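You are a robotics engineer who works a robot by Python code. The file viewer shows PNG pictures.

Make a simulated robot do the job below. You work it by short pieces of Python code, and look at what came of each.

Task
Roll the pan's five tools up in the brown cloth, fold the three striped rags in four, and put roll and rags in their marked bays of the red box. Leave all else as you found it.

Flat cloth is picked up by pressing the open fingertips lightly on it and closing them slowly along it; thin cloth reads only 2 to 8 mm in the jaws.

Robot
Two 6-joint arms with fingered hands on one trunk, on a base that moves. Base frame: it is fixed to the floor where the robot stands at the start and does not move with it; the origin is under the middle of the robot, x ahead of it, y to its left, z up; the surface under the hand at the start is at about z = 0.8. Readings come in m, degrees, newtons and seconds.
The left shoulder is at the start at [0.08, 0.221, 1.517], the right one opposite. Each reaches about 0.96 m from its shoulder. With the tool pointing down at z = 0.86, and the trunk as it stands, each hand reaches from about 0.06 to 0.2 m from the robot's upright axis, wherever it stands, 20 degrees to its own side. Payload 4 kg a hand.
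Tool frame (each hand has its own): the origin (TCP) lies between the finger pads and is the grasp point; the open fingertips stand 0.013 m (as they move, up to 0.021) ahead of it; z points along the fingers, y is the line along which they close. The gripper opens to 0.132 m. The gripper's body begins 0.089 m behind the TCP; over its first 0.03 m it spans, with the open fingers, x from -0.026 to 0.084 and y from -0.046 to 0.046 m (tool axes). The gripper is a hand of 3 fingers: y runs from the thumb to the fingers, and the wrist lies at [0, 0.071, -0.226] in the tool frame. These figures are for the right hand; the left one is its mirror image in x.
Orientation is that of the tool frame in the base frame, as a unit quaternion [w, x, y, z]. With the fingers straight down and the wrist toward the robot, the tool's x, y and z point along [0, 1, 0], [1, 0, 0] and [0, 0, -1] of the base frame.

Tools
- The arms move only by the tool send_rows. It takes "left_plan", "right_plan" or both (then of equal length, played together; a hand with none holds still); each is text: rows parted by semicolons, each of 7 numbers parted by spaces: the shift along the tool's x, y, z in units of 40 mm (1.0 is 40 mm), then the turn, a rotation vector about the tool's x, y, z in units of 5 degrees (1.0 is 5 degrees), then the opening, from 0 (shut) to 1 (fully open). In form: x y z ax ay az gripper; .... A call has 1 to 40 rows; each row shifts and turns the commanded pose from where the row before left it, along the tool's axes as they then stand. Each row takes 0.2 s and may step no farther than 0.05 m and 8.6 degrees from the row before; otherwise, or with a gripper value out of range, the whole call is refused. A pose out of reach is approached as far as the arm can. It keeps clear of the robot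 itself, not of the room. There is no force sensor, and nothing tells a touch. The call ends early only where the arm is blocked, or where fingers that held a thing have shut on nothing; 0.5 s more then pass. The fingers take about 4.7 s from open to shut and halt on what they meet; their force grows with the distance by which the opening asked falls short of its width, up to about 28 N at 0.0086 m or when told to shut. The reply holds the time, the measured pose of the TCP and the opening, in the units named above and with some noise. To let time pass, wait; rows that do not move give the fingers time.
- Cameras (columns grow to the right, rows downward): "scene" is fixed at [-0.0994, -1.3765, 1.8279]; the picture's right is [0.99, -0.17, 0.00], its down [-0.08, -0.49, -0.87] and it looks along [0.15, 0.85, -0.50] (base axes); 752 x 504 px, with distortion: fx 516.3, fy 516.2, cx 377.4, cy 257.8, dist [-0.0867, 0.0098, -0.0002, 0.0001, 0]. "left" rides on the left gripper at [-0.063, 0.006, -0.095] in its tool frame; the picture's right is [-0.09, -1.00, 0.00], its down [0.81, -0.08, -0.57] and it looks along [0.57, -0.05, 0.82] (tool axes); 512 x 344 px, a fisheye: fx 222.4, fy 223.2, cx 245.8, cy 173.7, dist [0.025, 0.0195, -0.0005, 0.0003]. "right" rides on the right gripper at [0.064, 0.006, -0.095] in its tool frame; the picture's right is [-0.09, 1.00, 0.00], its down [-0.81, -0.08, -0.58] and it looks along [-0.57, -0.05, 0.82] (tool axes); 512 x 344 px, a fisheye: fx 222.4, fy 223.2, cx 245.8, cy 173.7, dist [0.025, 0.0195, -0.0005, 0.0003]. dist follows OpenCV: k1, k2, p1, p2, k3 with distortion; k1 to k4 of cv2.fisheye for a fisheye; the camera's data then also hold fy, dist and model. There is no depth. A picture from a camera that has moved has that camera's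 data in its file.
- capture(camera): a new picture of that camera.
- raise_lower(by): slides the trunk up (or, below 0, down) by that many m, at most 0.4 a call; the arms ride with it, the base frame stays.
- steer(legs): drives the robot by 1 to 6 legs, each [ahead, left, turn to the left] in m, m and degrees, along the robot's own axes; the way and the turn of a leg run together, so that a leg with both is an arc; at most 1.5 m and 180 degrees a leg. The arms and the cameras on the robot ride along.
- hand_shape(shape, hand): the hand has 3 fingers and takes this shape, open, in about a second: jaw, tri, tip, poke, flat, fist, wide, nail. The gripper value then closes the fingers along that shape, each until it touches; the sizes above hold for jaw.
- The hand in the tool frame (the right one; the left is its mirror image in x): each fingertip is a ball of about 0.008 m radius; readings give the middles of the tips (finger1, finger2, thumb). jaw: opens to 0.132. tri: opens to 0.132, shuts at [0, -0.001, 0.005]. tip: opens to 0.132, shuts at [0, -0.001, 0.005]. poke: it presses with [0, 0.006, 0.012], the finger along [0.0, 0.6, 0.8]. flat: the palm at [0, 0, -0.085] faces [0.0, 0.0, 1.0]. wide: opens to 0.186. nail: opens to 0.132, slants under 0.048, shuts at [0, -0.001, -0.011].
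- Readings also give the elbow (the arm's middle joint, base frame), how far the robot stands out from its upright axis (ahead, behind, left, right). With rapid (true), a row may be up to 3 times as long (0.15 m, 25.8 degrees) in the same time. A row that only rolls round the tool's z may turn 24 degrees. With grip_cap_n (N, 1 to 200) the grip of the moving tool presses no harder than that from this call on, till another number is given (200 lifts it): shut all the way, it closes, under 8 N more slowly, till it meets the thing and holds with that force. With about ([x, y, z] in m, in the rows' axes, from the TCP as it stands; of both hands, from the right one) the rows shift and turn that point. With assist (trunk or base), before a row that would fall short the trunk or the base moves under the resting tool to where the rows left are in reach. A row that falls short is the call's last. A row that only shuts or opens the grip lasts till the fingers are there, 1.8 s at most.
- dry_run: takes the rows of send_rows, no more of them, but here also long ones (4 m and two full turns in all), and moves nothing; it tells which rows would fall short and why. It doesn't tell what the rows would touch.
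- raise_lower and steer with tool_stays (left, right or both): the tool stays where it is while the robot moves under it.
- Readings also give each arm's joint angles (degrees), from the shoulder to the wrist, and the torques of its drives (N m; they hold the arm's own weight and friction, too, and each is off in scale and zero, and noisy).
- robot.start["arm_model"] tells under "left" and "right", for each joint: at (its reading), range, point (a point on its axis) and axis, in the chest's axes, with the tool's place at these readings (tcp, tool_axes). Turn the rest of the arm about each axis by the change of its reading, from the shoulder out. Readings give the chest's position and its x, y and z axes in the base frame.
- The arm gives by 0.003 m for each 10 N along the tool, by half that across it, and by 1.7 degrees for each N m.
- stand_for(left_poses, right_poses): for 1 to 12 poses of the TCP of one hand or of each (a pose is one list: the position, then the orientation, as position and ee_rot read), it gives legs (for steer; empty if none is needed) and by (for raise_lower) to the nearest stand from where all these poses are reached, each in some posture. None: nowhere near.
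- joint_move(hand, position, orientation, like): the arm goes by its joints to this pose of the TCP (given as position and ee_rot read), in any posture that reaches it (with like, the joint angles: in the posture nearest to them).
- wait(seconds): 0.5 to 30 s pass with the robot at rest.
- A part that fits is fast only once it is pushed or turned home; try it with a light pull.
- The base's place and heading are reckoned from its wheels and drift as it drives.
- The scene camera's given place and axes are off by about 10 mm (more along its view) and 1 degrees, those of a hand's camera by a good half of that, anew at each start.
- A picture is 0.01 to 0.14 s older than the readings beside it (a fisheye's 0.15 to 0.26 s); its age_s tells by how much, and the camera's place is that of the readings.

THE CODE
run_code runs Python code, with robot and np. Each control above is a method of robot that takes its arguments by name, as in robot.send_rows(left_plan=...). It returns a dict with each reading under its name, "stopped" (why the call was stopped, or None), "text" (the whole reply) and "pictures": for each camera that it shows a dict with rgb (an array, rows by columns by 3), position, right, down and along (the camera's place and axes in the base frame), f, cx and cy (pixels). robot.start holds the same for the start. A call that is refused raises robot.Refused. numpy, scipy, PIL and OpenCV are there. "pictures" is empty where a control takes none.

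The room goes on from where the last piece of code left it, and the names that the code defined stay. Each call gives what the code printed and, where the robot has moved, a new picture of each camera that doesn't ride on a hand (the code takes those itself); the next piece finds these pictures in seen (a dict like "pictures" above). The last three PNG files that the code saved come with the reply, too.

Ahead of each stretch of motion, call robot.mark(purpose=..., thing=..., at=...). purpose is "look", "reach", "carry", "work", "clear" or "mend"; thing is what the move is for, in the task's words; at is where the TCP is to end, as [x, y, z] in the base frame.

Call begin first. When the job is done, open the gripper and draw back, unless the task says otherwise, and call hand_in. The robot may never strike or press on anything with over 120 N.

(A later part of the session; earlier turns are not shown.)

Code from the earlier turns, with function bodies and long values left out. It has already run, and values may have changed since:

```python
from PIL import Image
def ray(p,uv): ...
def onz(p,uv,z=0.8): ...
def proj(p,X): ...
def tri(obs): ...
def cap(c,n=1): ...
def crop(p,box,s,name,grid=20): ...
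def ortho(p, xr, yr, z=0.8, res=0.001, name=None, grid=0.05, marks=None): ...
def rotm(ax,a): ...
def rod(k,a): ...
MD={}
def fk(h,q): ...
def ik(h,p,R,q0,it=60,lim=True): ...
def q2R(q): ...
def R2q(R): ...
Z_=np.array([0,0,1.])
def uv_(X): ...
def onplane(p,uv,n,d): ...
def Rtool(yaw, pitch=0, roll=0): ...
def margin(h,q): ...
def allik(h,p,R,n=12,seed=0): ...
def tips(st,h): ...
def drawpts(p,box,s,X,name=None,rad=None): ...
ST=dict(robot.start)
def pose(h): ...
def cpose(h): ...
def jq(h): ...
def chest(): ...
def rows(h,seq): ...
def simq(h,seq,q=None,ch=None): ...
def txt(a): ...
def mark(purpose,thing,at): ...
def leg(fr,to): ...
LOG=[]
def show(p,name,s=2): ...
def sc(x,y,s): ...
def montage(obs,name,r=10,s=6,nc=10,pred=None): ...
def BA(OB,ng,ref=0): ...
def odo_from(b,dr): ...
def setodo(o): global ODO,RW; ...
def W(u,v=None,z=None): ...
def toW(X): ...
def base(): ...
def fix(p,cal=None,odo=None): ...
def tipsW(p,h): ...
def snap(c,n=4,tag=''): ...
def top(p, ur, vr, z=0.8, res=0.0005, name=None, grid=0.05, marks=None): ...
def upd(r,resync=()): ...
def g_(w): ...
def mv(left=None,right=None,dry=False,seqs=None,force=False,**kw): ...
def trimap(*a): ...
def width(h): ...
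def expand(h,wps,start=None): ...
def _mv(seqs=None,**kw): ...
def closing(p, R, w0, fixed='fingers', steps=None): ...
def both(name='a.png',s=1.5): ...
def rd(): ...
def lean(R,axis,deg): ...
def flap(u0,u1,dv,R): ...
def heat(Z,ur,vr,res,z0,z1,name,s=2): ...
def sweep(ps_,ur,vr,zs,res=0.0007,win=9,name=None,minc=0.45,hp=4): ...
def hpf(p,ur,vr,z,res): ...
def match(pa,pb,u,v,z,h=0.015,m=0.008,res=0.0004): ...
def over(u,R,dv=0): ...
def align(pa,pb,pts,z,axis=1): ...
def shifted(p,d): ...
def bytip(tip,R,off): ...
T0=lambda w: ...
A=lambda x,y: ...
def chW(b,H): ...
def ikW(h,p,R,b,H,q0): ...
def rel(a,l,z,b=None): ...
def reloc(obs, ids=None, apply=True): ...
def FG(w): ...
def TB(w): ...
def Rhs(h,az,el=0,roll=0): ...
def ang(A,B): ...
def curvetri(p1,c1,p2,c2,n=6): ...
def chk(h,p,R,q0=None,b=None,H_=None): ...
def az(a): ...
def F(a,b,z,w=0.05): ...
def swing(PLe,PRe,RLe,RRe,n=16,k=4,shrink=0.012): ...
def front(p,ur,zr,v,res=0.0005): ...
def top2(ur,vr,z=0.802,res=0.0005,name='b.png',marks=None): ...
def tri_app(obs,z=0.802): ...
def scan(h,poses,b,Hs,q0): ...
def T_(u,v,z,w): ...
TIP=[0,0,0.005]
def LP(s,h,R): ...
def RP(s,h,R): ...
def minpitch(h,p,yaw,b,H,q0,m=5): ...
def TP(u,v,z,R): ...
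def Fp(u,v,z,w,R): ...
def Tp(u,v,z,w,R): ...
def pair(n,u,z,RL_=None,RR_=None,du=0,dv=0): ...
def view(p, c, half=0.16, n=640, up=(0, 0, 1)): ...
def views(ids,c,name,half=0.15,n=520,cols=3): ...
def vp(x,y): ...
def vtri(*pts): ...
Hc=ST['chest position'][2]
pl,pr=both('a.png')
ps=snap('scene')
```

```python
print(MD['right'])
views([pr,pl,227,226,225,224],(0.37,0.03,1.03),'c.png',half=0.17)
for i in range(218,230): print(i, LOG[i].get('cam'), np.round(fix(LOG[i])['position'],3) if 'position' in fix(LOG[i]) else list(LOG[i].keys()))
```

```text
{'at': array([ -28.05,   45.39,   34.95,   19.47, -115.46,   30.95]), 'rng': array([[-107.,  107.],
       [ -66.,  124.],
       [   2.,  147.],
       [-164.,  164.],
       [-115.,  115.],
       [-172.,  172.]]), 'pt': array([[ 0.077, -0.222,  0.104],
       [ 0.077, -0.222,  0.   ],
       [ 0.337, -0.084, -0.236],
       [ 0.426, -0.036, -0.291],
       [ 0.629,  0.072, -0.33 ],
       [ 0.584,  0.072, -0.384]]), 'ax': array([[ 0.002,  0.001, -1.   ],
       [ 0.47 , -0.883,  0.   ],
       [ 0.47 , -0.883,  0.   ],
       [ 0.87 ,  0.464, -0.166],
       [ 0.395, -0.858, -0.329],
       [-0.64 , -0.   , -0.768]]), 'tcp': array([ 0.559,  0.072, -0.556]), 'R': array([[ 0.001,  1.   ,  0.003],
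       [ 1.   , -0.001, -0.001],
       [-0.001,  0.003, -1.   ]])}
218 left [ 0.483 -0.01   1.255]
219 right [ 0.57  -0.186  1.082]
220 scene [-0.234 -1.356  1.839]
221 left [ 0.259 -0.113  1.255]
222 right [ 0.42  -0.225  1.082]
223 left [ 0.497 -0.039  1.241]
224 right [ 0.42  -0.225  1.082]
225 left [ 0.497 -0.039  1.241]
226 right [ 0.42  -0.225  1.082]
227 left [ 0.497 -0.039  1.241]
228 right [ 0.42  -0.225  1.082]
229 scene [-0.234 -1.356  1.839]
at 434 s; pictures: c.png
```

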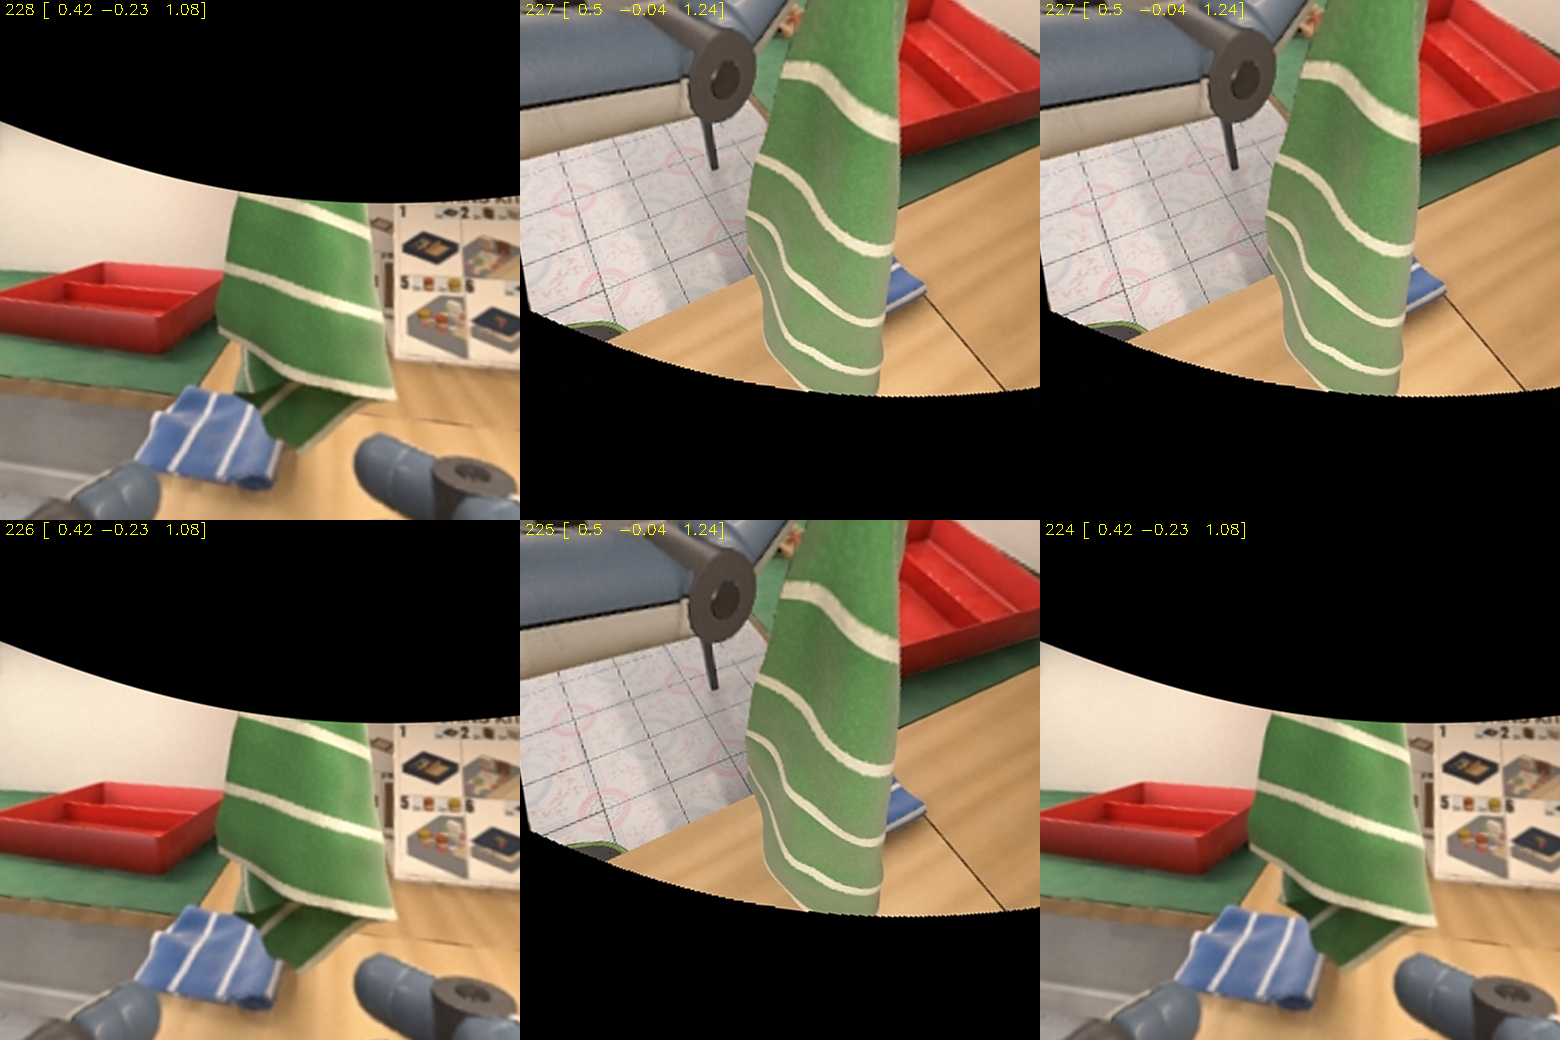

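```python
def fkW(h,q,b=None,H=None):
    c,C=chW(b or base(),H or chest()[0][2]);P_,R_,pts,axs=fk(h,q);return c+C@P_,C@R_,c+pts@C.T
H=chest()[0][2]
print(fkW('right',jq('right'))[0], pose('right')[0])
RA=Rhs('right',45,35)
qa,e=ikW('right',Tp(0.305,0.035,1.005,0.04,RA),RA,base(),H,[-27,-14,104,-9,-27,124]);print(qa,e)
q0=jq('right')
for t in np.linspace(0,1,11):
    q=q0+(qa-q0)*t;P_,R_,pts=fkW('right',q)
    print('%.1f'%t,P_.round(3),'z',R_[:,2].round(2),'y',R_[:,1].round(2),'elbow',pts[2].round(2),'wrist',pts[4].round(2))
```

```text
[ 0.404 -0.139  1.003] [ 0.401 -0.141  1.001]
[-26.835 -13.531 104.231  -8.88  -27.23  124.126] 3.537442578809152e-05
0.0 [ 0.404 -0.139  1.003] z [-0.11  0.97 -0.2 ] y [0.99 0.11 0.  ] elbow [ 0.21 -0.49  1.17] wrist [ 0.5  -0.35  1.05]
0.1 [ 0.399 -0.128  0.953] z [-0.08  0.88 -0.47] y [ 1.    0.08 -0.03] elbow [ 0.21 -0.49  1.17] wrist [ 0.49 -0.32  1.06]
0.2 [ 0.401 -0.125  0.915] z [-0.01  0.74 -0.67] y [ 1.    0.   -0.01] elbow [ 0.22 -0.5   1.17] wrist [ 0.47 -0.29  1.07]
0.3 [ 0.408 -0.124  0.89 ] z [ 0.11  0.6  -0.79] y [ 0.99 -0.09  0.06] elbow [ 0.23 -0.5   1.17] wrist [ 0.45 -0.27  1.07]
0.4 [ 0.418 -0.12   0.88 ] z [ 0.24  0.47 -0.85] y [ 0.97 -0.2   0.17] elbow [ 0.23 -0.51  1.17] wrist [ 0.43 -0.24  1.08]
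0.5 [ 0.426 -0.111  0.883] z [ 0.38  0.39 -0.84] y [ 0.91 -0.31  0.27] elbow [ 0.24 -0.51  1.17] wrist [ 0.41 -0.22  1.09]
0.6 [ 0.428 -0.094  0.896] z [ 0.49  0.34 -0.8 ] y [ 0.84 -0.42  0.33] elbow [ 0.25 -0.51  1.17] wrist [ 0.38 -0.2   1.1 ]
0.7 [ 0.421 -0.071  0.917] z [ 0.57  0.34 -0.75] y [ 0.77 -0.54  0.34] elbow [ 0.25 -0.51  1.17] wrist [ 0.35 -0.19  1.11]
0.8 [ 0.402 -0.044  0.944] z [ 0.62  0.39 -0.69] y [ 0.72 -0.64  0.29] elbow [ 0.26 -0.51  1.17] wrist [ 0.31 -0.18  1.12]
0.9 [ 0.369 -0.015  0.974] z [ 0.62  0.47 -0.63] y [ 0.69 -0.7   0.17] elbow [ 0.27 -0.51  1.17] wrist [ 0.28 -0.17  1.13]
1.0 [0.323 0.012 1.007] z [ 0.58  0.58 -0.57] y [ 0.71 -0.71 -0.  ] elbow [ 0.27 -0.51  1.17] wrist [ 0.24 -0.17  1.14]
at 434 s; pictures: none, as the robot has not moved
```

```python
def elb(h,S):
    Q,E=simq(h,S);b=base();C=rod(Z_,np.radians(b[2]))
    return np.array([C.T@(fkW(h,q)[2][2]-[b[0],b[1],0]) for q in Q]),Q
Ppre=Tp(0.305,0.035,1.005,0.04,RA)
for via in [((0.375,-0.075,0.99),(75,38)),((0.365,-0.06,0.99),(70,40)),((0.37,-0.07,1.0),(65,35))]:
    wps=[(8,via[0],Rhs('right',*via[1]),g_(0.04)),(7,Ppre,RA,None)]
    S=mv(right=wps,dry=True)
    e,Q=elb('right',S['right']);print(e[::2].round(2).tolist());print(Q[::2].round())
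```

```text
right n 15 step 0.018 rot 4.3 ikerr 0.0001@14 margin [66. 43. 37. 89. 11. 49.] dq 18 qend [-26. -13. 104.  -8. -27. 123.]
[[0.02, -0.17, 1.17], [0.0, -0.17, 1.18], [-0.01, -0.17, 1.18], [-0.02, -0.19, 1.18], [-0.02, -0.21, 1.18], [-0.01, -0.23, 1.18], [0.01, -0.25, 1.17], [0.04, -0.24, 1.17]]
[[  41.  -18.   94.   75. -104.   -7.]
 [  35.  -21.  100.   73.  -94.    3.]
 [  26.  -22.  105.   70.  -83.   14.]
 [  17.  -22.  108.   64.  -72.   28.]
 [   6.  -22.  110.   58.  -58.   42.]
 [  -7.  -21.  109.   48.  -41.   59.]
 [ -18.  -17.  107.   24.  -29.   88.]
 [ -26.  -13.  104.   -8.  -27.  123.]]
right n 15 step 0.015 rot 4.8 ikerr 0.0001@10 margin [67. 43. 37. 89. 12. 49.] dq 15 qend [-26. -13. 104.  -8. -27. 123.]
[[0.02, -0.17, 1.17], [-0.0, -0.17, 1.18], [-0.02, -0.18, 1.18], [-0.02, -0.2, 1.18], [-0.02, -0.22, 1.18], [-0.0, -0.24, 1.18], [0.02, -0.25, 1.17], [0.04, -0.24, 1.17]]
[[  40.  -18.   95.   75. -103.   -6.]
 [  32.  -21.  101.   74.  -90.    5.]
 [  21.  -23.  106.   70.  -76.   19.]
 [  10.  -22.  109.   62.  -63.   37.]
 [  -1.  -21.  110.   52.  -51.   52.]
 [ -11.  -19.  109.   40.  -38.   69.]
 [ -20.  -16.  107.   18.  -29.   94.]
 [ -26.  -13.  104.   -8.  -27.  123.]]
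DRY: ["right hand would fall short: row 5, 6, 7, 8, 9, 10, 11, 12, 13, 14, 15 (row 5: the arm would meet the robot's body; short by 0.01 m and 5.0 degrees; another posture of the arm reaches the last pose; with assist the robot looks for a place from which the rows are in reach)"]
right n 15 step 0.016 rot 4.9 ikerr 0.0001@12 margin [67. 40. 35. 89. 13. 49.] dq 14 qend [-26. -13. 104.  -8. -27. 123.]
[[0.02, -0.17, 1.18], [-0.01, -0.16, 1.18], [-0.03, -0.17, 1.19], [-0.04, -0.2, 1.19], [-0.04, -0.23, 1.19], [-0.01, -0.24, 1.18], [0.02, -0.25, 1.17], [0.04, -0.24, 1.17]]
[[  40.  -18.   95.   75. -102.   -7.]
 [  33.  -23.  101.   75.  -89.    3.]
 [  22.  -25.  107.   73.  -72.   15.]
 [   9.  -26.  111.   65.  -56.   33.]
 [  -2.  -24.  111.   53.  -43.   51.]
 [ -13.  -21.  110.   38.  -32.   71.]
 [ -21.  -17.  107.   14.  -27.   98.]
 [ -26.  -13.  104.   -8.  -27.  123.]]
at 434 s; pictures: scene
```

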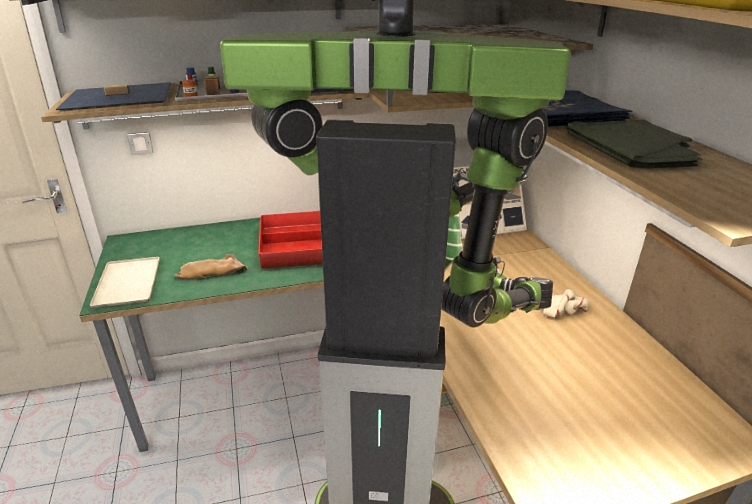

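```python
mark('reach','green striped rag',Ppre)
r=mv(right=[(7,(0.365,-0.06,0.99),Rhs('right',70,40),g_(0.04)),(7,Ppre,RA,None)])
pl,pr=both('a.png')
views([pr,228,pl],(0.35,0.025,1.02),'c.png',half=0.12)
print(pose('right')[0],width('right'),pl['id'],pr['id'])
```

```text
right t 437.3 at [0.323 0.011 1.008] err mm [ 0.1 -1.2  0.3] deg 0.2 w 0.0398 q [-26. -14. 105.  -8. -27. 123.]
[0.323 0.011 1.008] 0.0398 230 231
at 437 s; pictures: scene, a.png, c.png
```

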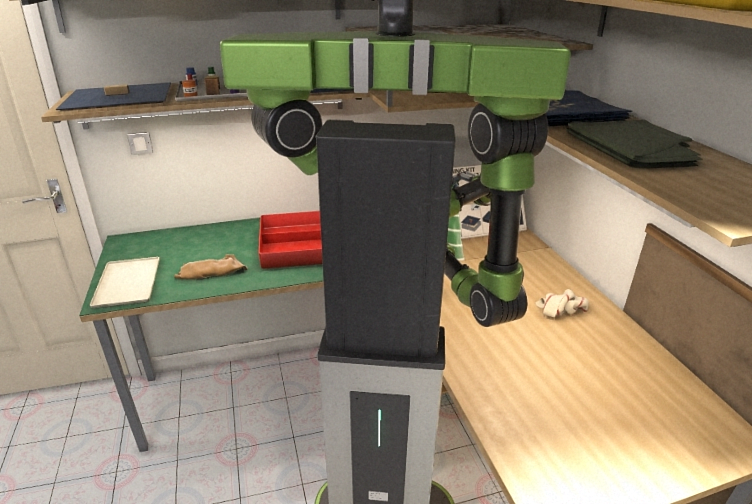

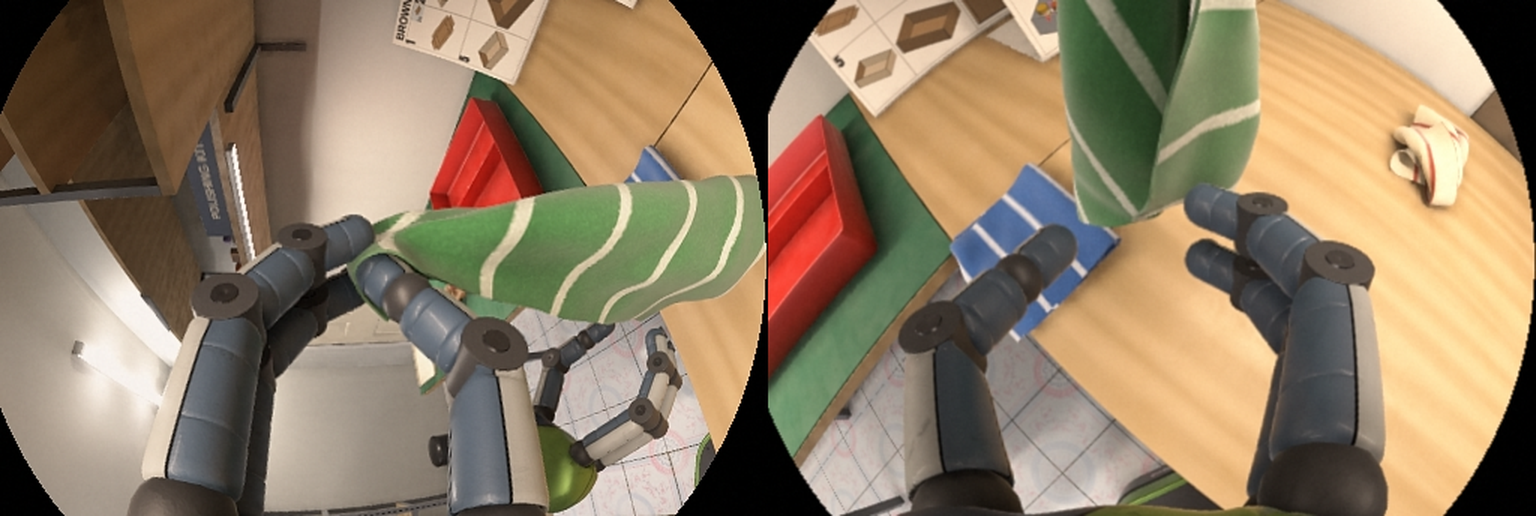

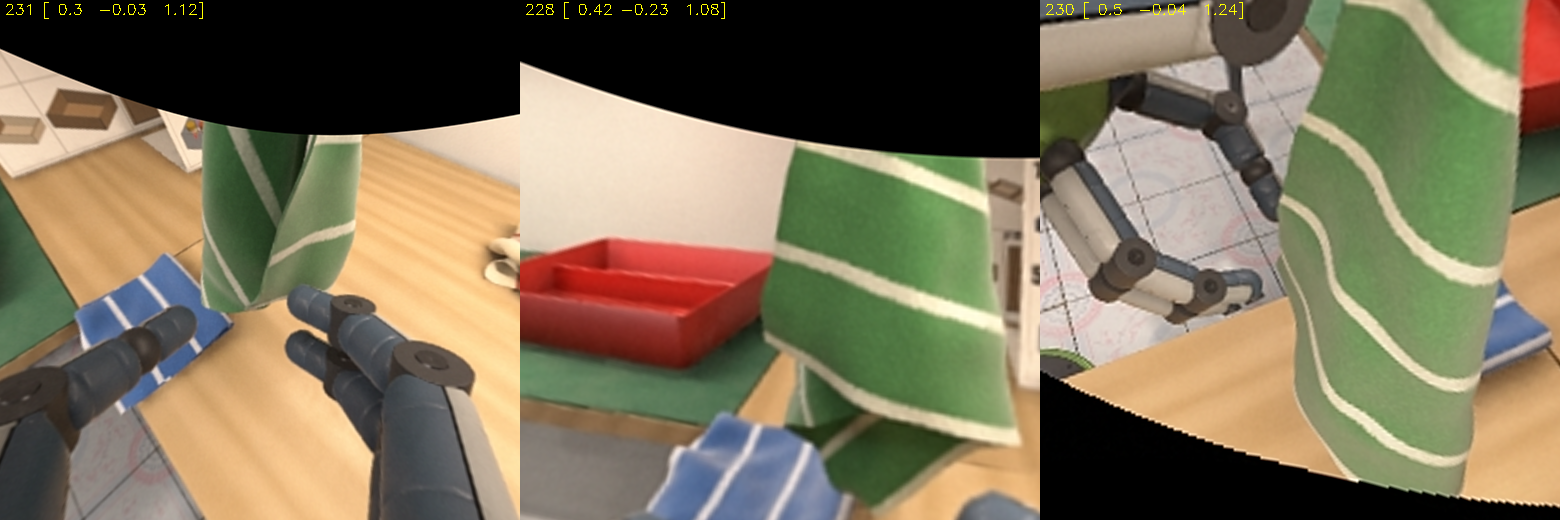

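```python
views([231,228],(0.35,0.025,1.02),'c.png',half=0.08,n=760,cols=2)
print(vtri.__name__)
P0=[(0.337,0.025,0.983),(0.345,0.017,1.029),(0.357,0.014,1.076)]
for i in (231,228): print(proj(fix(LOG[i]),P0).round())
crop(pr,(170,0,360,190),6,'b.png')
```

```text
vtri
[[241. 151.]
 [255. 107.]
 [279.  10.]]
[[205.  79.]
 [203.  43.]
 [206.  -1.]]
at 437 s; pictures: c.png, b.png
```

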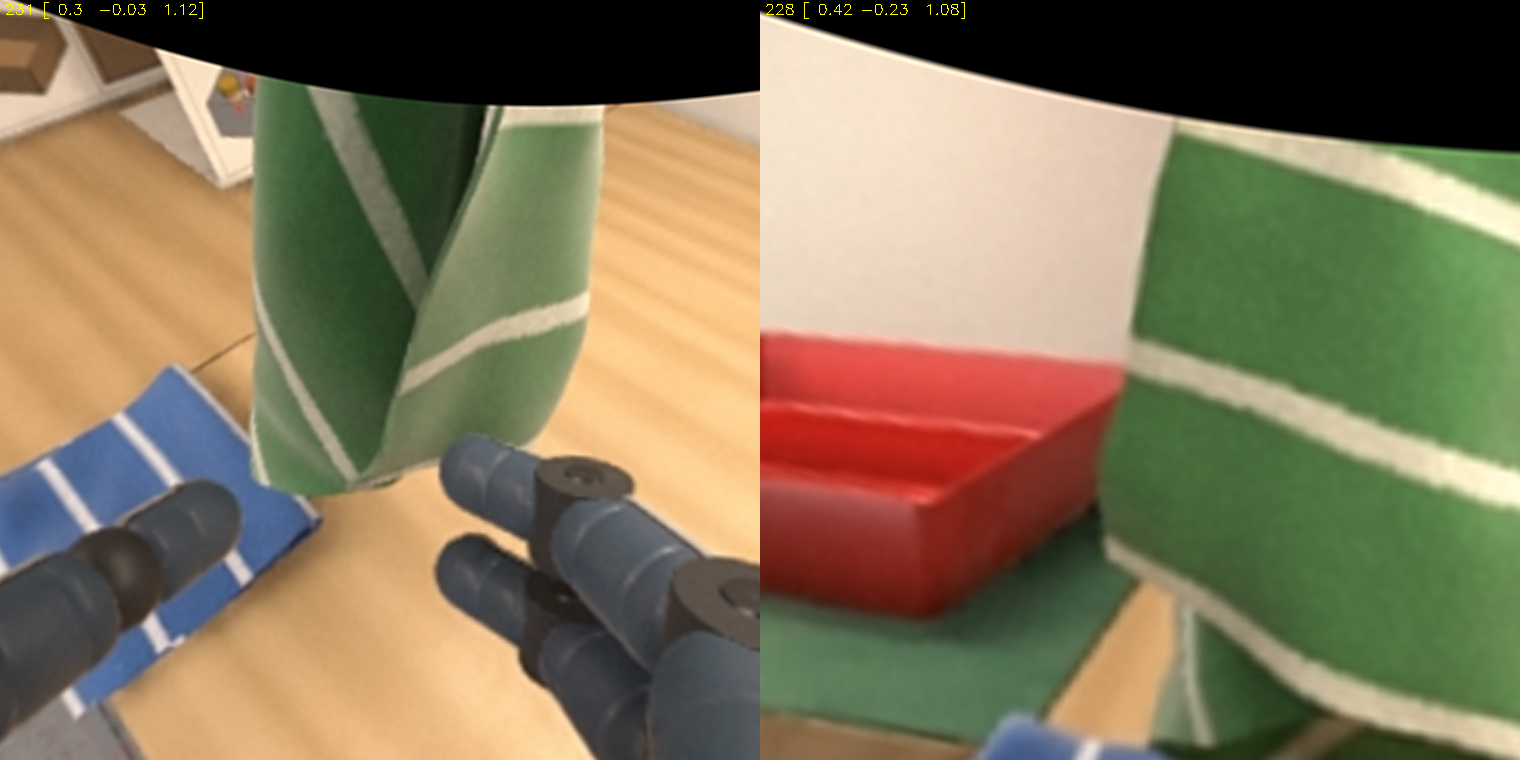

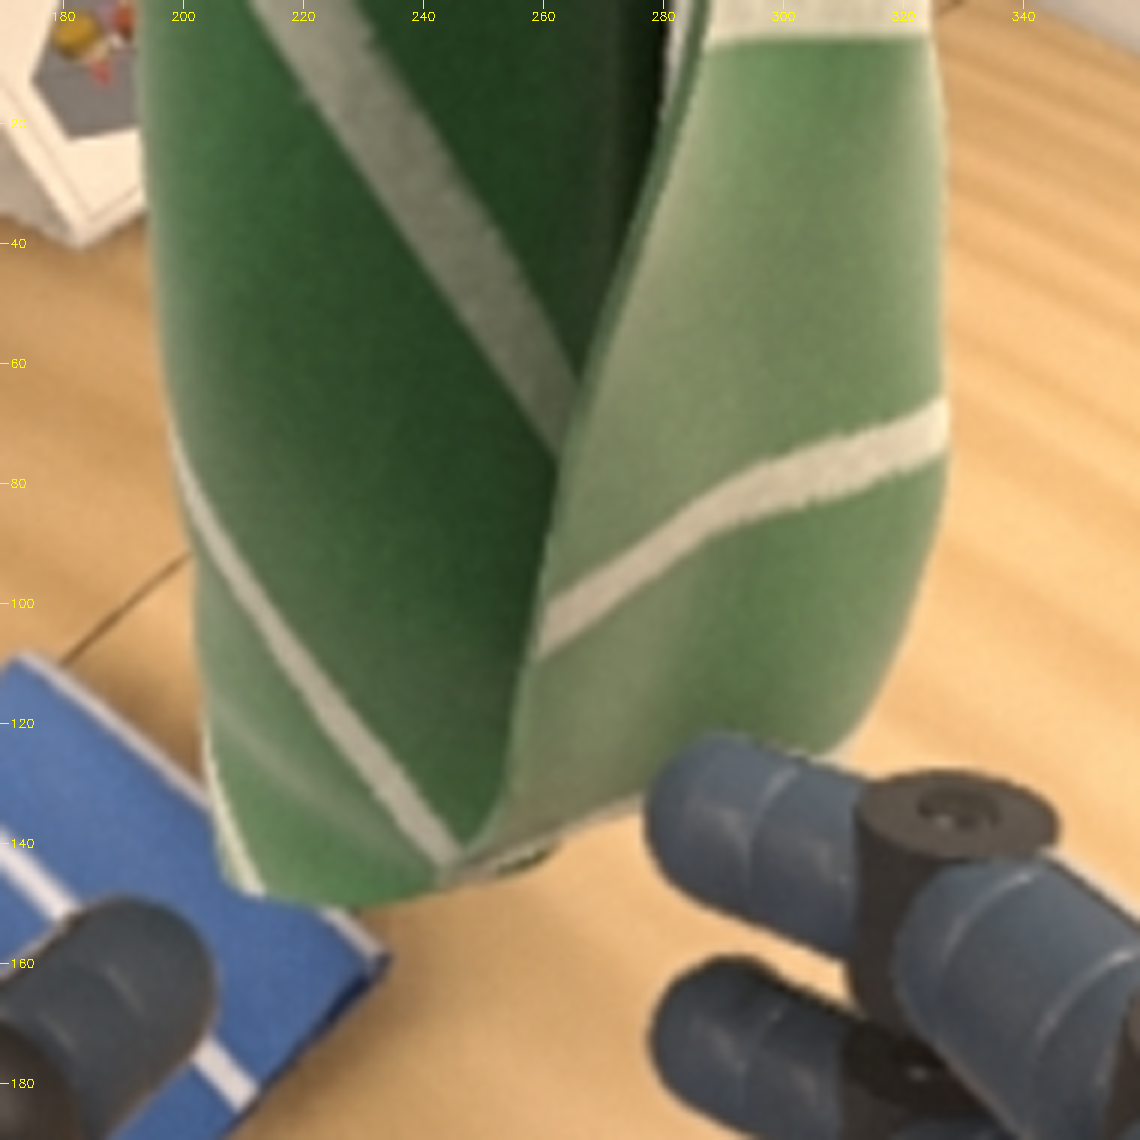

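```python
print('corner',vtri((360,482),(1107,548)))
print('S1',vtri((401,384),(1130,355)))
print('S2',vtri((503,115),(1175,124)))
print('mid',vtri((385,440),(1100,470)))
print('back corner?',vtri((262,482),(1205,740)))
print(RA.round(2), pose('right')[0]+RA@TB(0.04), pose('right')[0]+RA@FG(0.04))
```

```text
corner (array([0.343, 0.025, 0.982]), [[-0.2, 1.0], [0.4, -0.4]])
S1 (array([0.349, 0.018, 1.026]), [[0.2, -1.2], [-0.4, 0.4]])
S2 (array([0.361, 0.013, 1.075]), [[-1.0, 5.5], [0.7, -1.9]])
mid (array([0.345, 0.019, 1.003]), [[-0.7, 4.5], [1.7, -1.6]])
back corner? (array([0.347, 0.091, 0.898]), [[0.8, -3.5], [-2.0, 1.4]])
[[ 0.41  0.71  0.58]
 [ 0.41 -0.71  0.58]
 [ 0.82  0.   -0.57]] [0.305 0.034 1.005] [ 0.346 -0.006  1.005]
at 437 s; pictures: none, as the robot has not moved
```

```python
RB=Rhs('right',40,34)
Pf=Tp(0.366,0.031,1.001,0.04,RB)
wps=[(3,Tp(0.335,0.039,1.004,0.04,RA),RA,None),(4,Pf,RB,None)]
S=mv(right=wps,dry=True)
mark('reach','green striped rag',Pf)
r=mv(right=wps)
pl,pr=both('a.png')
views([pr,pl],(0.36,0.025,1.01),'c.png',half=0.08,n=760,cols=2)
```

```text
right n 7 step 0.012 rot 1.3 ikerr 0.0001@3 margin [ 82.  53.  43. 159.  88.  52.] dq 5 qend [-18. -13. 103.  -3. -25. 116.]
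right t 440.1 at [0.382 0.006 1.004] err mm [-0.5 -0.6  1.2] deg 0.2 w 0.0398 q [-18. -14. 103.  -2. -25. 116.]
at 440 s; pictures: scene, a.png, c.png
```

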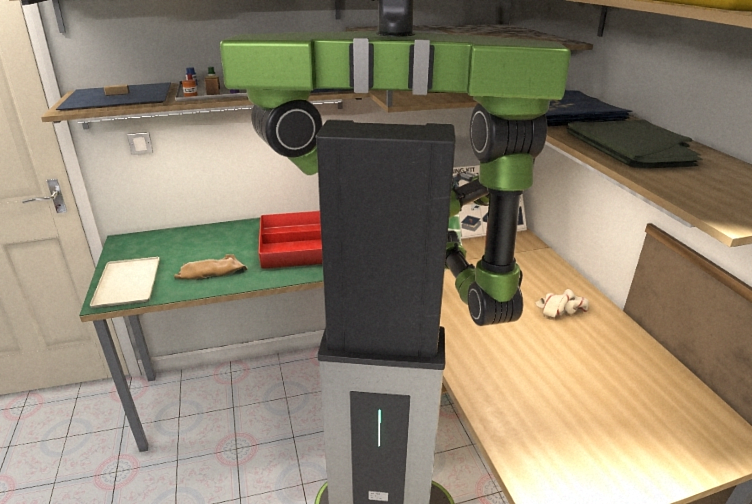

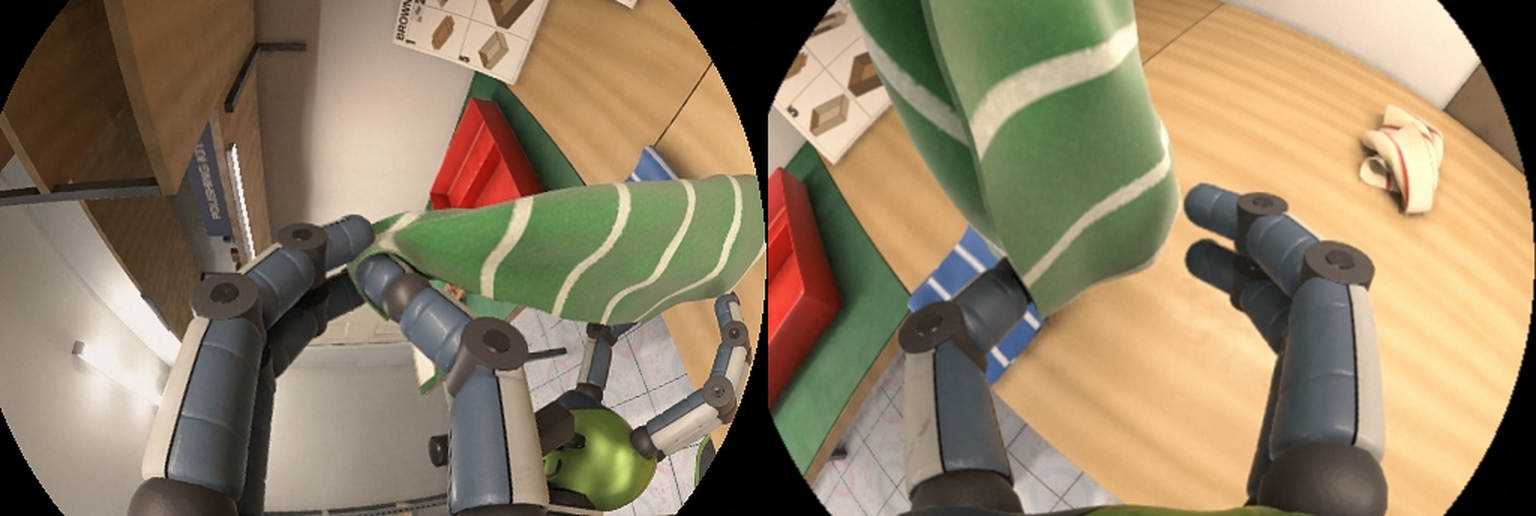

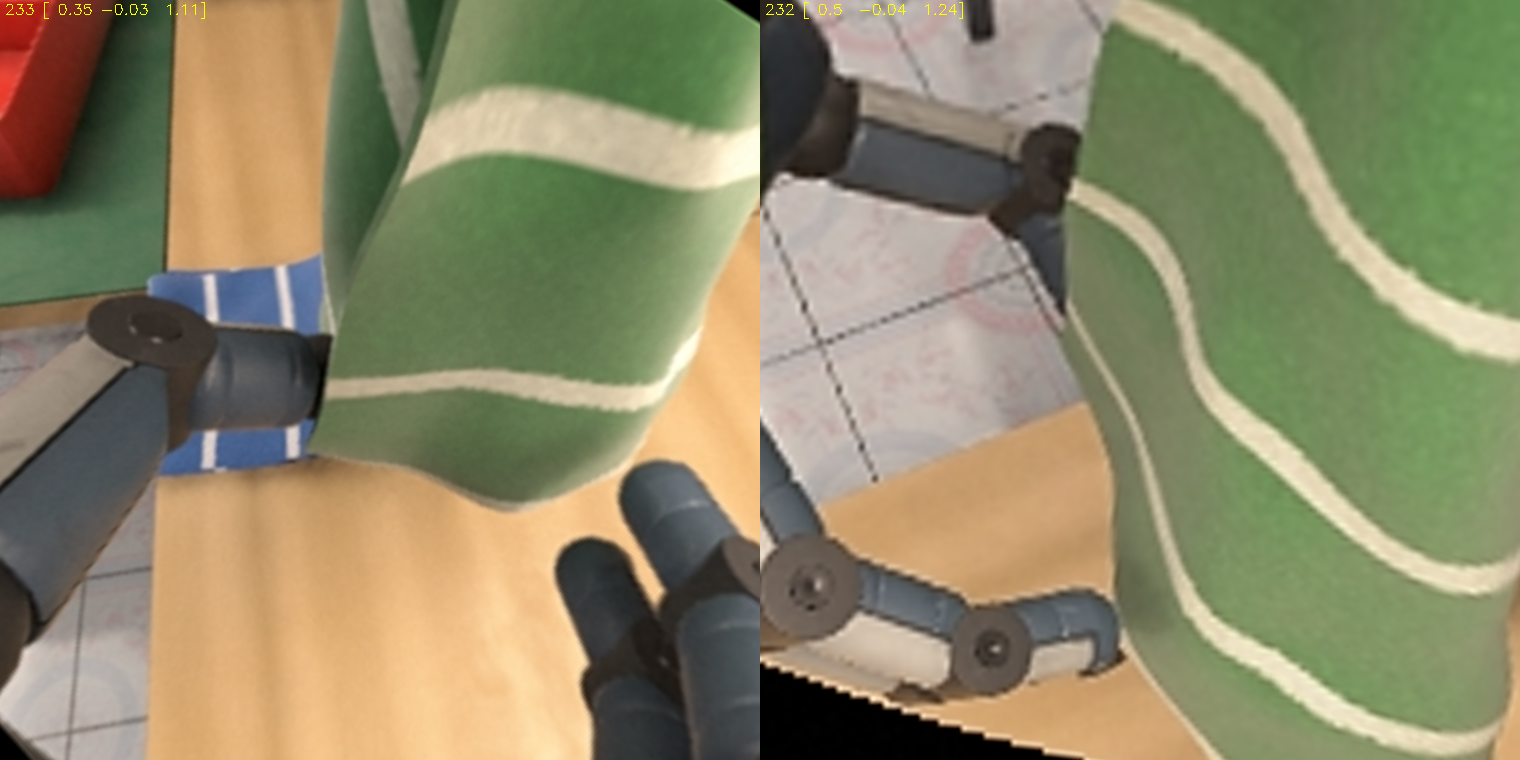

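```python
Pc=Tp(0.367,0.024,1.001,0.0,RB)
mark('reach','green striped rag',Pc)
r=mv(right=[(8,Pc,RB,0.0),(2,None,None,0.0)],grip_cap_n=24)
pl,pr=both('a.png')
views([pr,pl],(0.36,0.025,1.01),'c.png',half=0.06,n=760,cols=2)
```

```text
right t 442.6 at [0.37  0.014 1.005] err mm [-0.6 -0.6  1.5] deg 0.2 w 0.0 q [-21. -12. 102.  -7. -26. 121.]
at 443 s; pictures: scene, a.png, c.png
```

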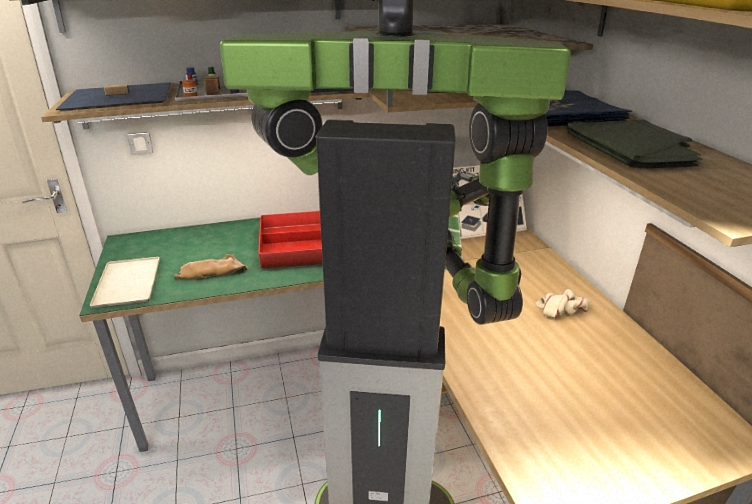

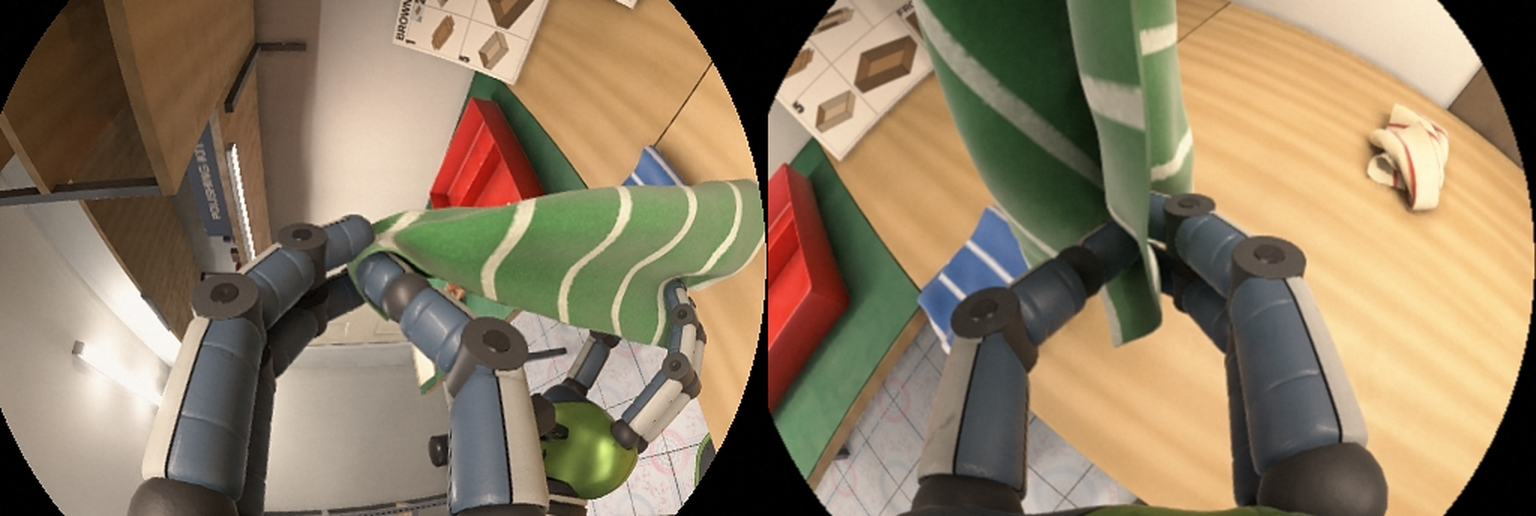

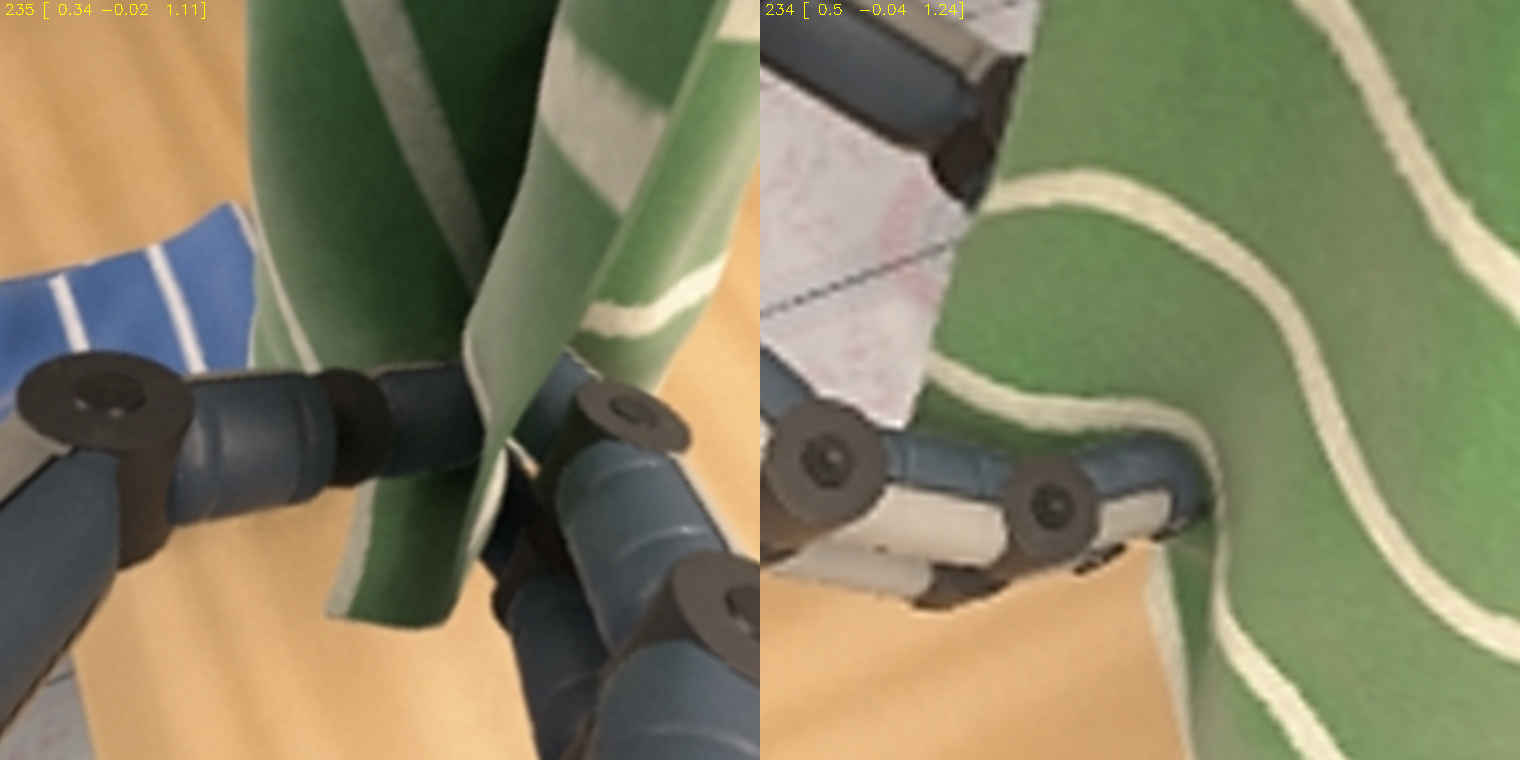

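```python
S1,e1=vtri((478,535),(930,365));S2,e2=vtri((648,170),(985,200))
print(S1,e1,S2,e2)
P,R=pose('right')
print('tool',R.T@(S1-P),R.T@(S2-P))
PLe=TP(0.212,-0.13,1.139,Rtool(90,64));
for yawR in (90,80,75):
    RRe=Rtool(yawR,64);PRe=TP(0.452,-0.13,1.113,RRe)
    L,R_=swing(PLe,PRe,Rtool(90,64),RRe,n=20)
    S=mv(left=L,right=R_,dry=True)
print([np.round(np.linalg.norm(a[0]-b[0]),3) for a,b in zip(S['left'],S['right'])])
print(np.array([s[0] for s in S['left']])[::3].round(3),np.array([s[0] for s in S['right']])[::3].round(3))
```

```text
[ 0.358 -0.008  1.032] [[-0.6, -0.4], [0.1, 0.2]] [0.368 0.    1.077] [[-0.6, -0.3], [0.1, 0.1]]
tool [ 0.01   0.009 -0.034] [ 0.054  0.01  -0.049]
DRY: ['left hand would fall short: row 9, 11, 13 (row 9: joint 5 at its end (1 is at the shoulder); short by 0.014 m and 1.0 degrees; no clear posture reaches the last pose from here; it does with the base -0.071 m ahead and -0.071 to the left; it does with the tool turned by [0.0, -7.0, -14.0] degrees about the base axes; with assist ']
left n 20 step 0.016 rot 1.3 ikerr 0.0228@14 margin [ 37.  66.  28. 121.   0.  88.] dq 5 qend [ -70.    0.  119.  -27. -115.   78.]
right n 20 step 0.014 rot 6.1 ikerr 0.0000@0 margin [ 79.  44.  14. 130.  18.  64.] dq 14 qend [ 28. -19. 133.  18. -97. -45.]
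DRY: ['left hand would fall short: row 9, 11, 13 (row 9: joint 5 at its end (1 is at the shoulder); short by 0.014 m and 1.0 degrees; no clear posture reaches the last pose from here; it does with the base -0.071 m ahead and -0.071 to the left; it does with the tool turned by [0.0, -7.0, -14.0] degrees about the base axes; with assist ', "right hand would fall short: row 16, 17, 18, 19, 20 (row 16: the arm would meet the robot's body; short by 0.005 m and 2.0 degrees; another posture of the arm reaches the last pose; with assist the robot looks for a place from which the rows are in reach)"]
left n 20 step 0.016 rot 1.3 ikerr 0.0228@14 margin [ 37.  66.  28. 121.   0.  88.] dq 5 qend [ -70.    0.  119.  -27. -115.   78.]
right n 20 step 0.014 rot 5.7 ikerr 0.0000@0 margin [ 84.  42.  12. 136.  23.  63.] dq 13 qend [ 23. -23. 135.  13. -92. -31.]
DRY: ['left hand would fall short: row 9, 11, 13 (row 9: joint 5 at its end (1 is at the shoulder); short by 0.014 m and 1.0 degrees; no clear posture reaches the last pose from here; it does with the base -0.071 m ahead and -0.071 to the left; it does with the tool turned by [0.0, -7.0, -14.0] degrees about the base axes; with assist ', "right hand would fall short: row 18, 19, 20 (row 18: the arm would meet the robot's body; short by 0.01 m and 4.0 degrees; the last pose is in reach with the trunk moved by -0.05 m; with assist the robot looks for a place from which the rows are in reach)"]
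left n 20 step 0.016 rot 1.3 ikerr 0.0227@14 margin [ 37.  66.  28. 121.   0.  88.] dq 5 qend [ -70.    0.  119.  -27. -115.   78.]
right n 20 step 0.014 rot 5.5 ikerr 0.0000@3 margin [ 88.  42.  11. 139.  25.  62.] dq 12 qend [ 19. -24. 136.  10. -90. -24.]
[np.float64(0.221), np.float64(0.219), np.float64(0.218), np.float64(0.218), np.float64(0.219), np.float64(0.22), np.float64(0.22), np.float64(0.219), np.float64(0.219), np.float64(0.22), np.float64(0.221), np.float64(0.223), np.float64(0.224), np.float64(0.226), np.float64(0.228), np.float64(0.229), np.float64(0.231), np.float64(0.233), np.float64(0.237), np.float64(0.24)]
[[ 0.389  0.024  1.225]
 [ 0.352 -0.001  1.224]
 [ 0.319 -0.026  1.219]
 [ 0.289 -0.051  1.207]
 [ 0.261 -0.076  1.192]
 [ 0.237 -0.102  1.172]
 [ 0.216 -0.129  1.146]] [[ 0.374  0.01   1.004]
 [ 0.394 -0.015  1.01 ]
 [ 0.411 -0.039  1.02 ]
 [ 0.426 -0.061  1.035]
 [ 0.438 -0.083  1.055]
 [ 0.446 -0.106  1.079]
 [ 0.45  -0.13   1.109]]
at 443 s; pictures: scene
```

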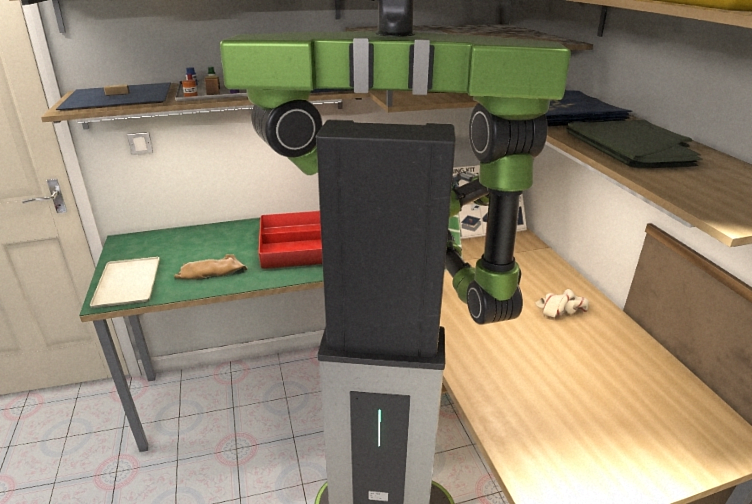

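```python
RLe=Rtool(92,72);RRe=Rtool(86,68)
PLe=TP(0.212,-0.115,1.122,RLe);PRe=TP(0.452,-0.115,1.096,RRe)
L,R_=swing(PLe,PRe,RLe,RRe,n=20,shrink=0.004)
S=mv(left=L,right=R_,dry=True)
print([float(np.round(np.linalg.norm(a[0]+a[1]@TIP-b[0]-b[1]@TIP),3)) for a,b in zip(S['left'],S['right'])])
```

```text
left n 20 step 0.016 rot 1.0 ikerr 0.0000@1 margin [ 37.  65.  34. 121.   1.  87.] dq 5 qend [ -70.   -1.  113.  -34. -111.   81.]
right n 20 step 0.013 rot 5.9 ikerr 0.0000@0 margin [ 82.  44.  18. 131.  28.  63.] dq 13 qend [ 25. -22. 129.  19. -87. -41.]
[0.224, 0.223, 0.223, 0.225, 0.228, 0.229, 0.23, 0.23, 0.23, 0.231, 0.232, 0.233, 0.234, 0.235, 0.236, 0.235, 0.235, 0.237, 0.239, 0.241]
at 443 s; pictures: scene
```

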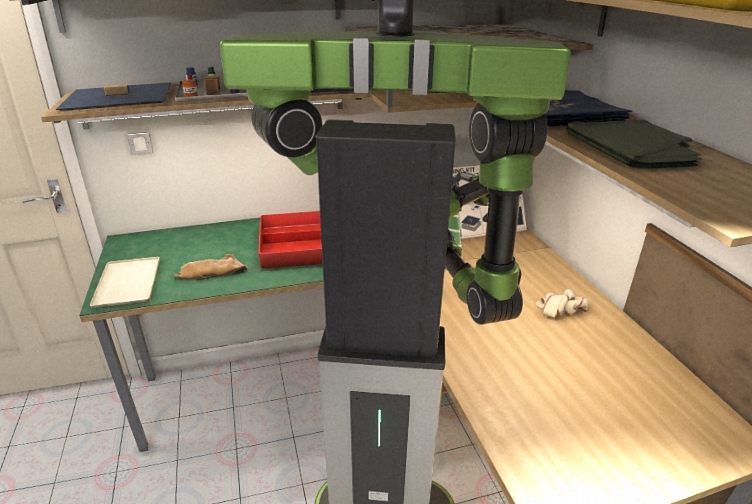

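```python
RLe=Rtool(92,73)
PLe=TP(0.214,-0.115,1.121,RLe);PRe=TP(0.448,-0.115,1.096,RRe)
L,R_=swing(PLe,PRe,RLe,RRe,n=20,shrink=0.004)
mark('work','green striped rag',PRe)
r=mv(left=L,right=R_)
pl,pr=both('a.png')
```

```text
left t 447.5 at [ 0.214 -0.121  1.123] err mm [-0.2 -1.5  0.7] deg 0.2 w 0.0 q [ -71.   -1.  112.  -35. -110.   82.]
right t 447.5 at [ 0.446 -0.12   1.099] err mm [-1.2 -0.6  0.9] deg 0.1 w 0.0 q [ 25. -22. 130.  19. -86. -40.]
at 448 s; pictures: scene, a.png
```

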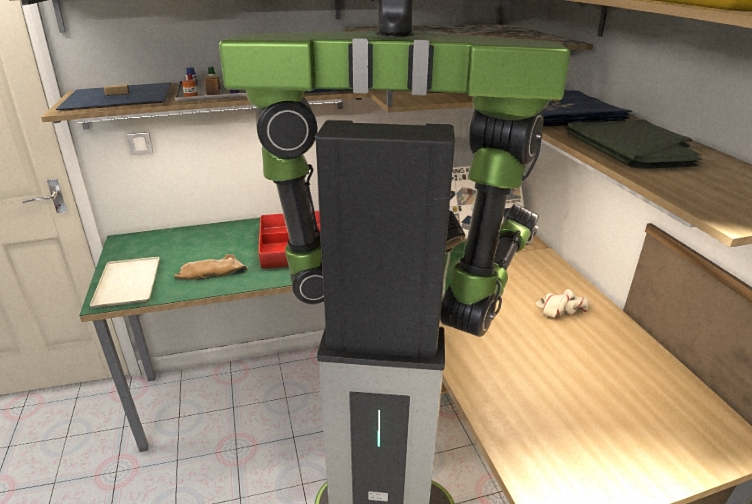

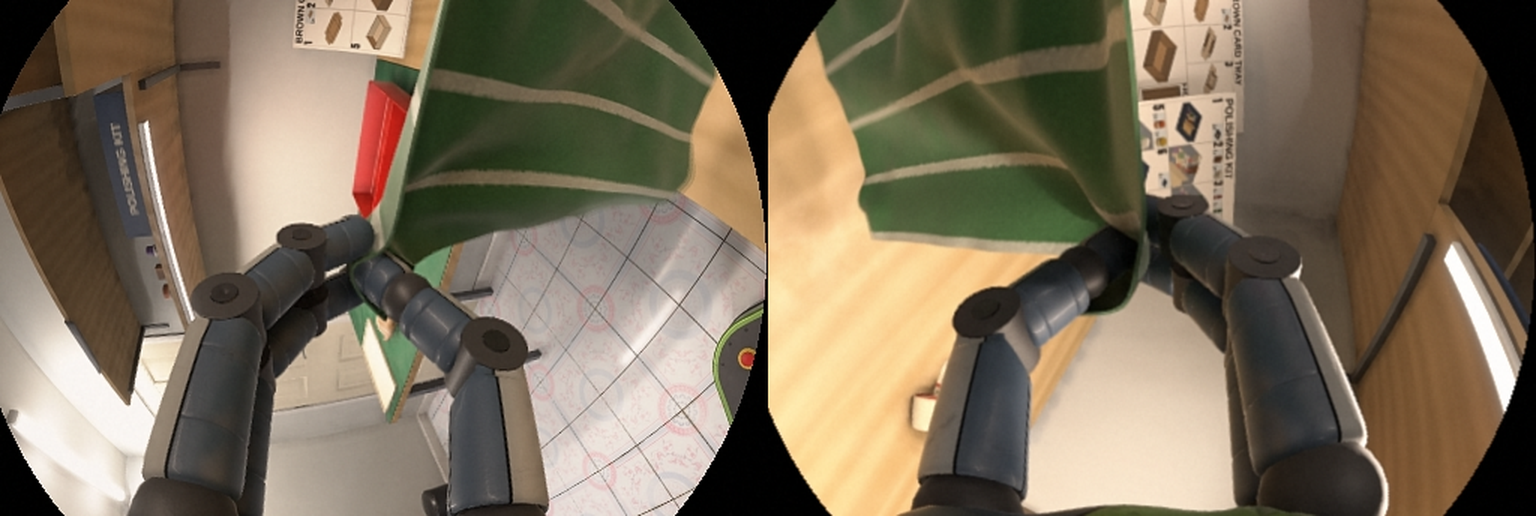

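```python
views([pl,pr],(0.33,-0.10,0.96),'c.png',half=0.24,n=760,cols=2)
```

```text
at 448 s; pictures: c.png
```

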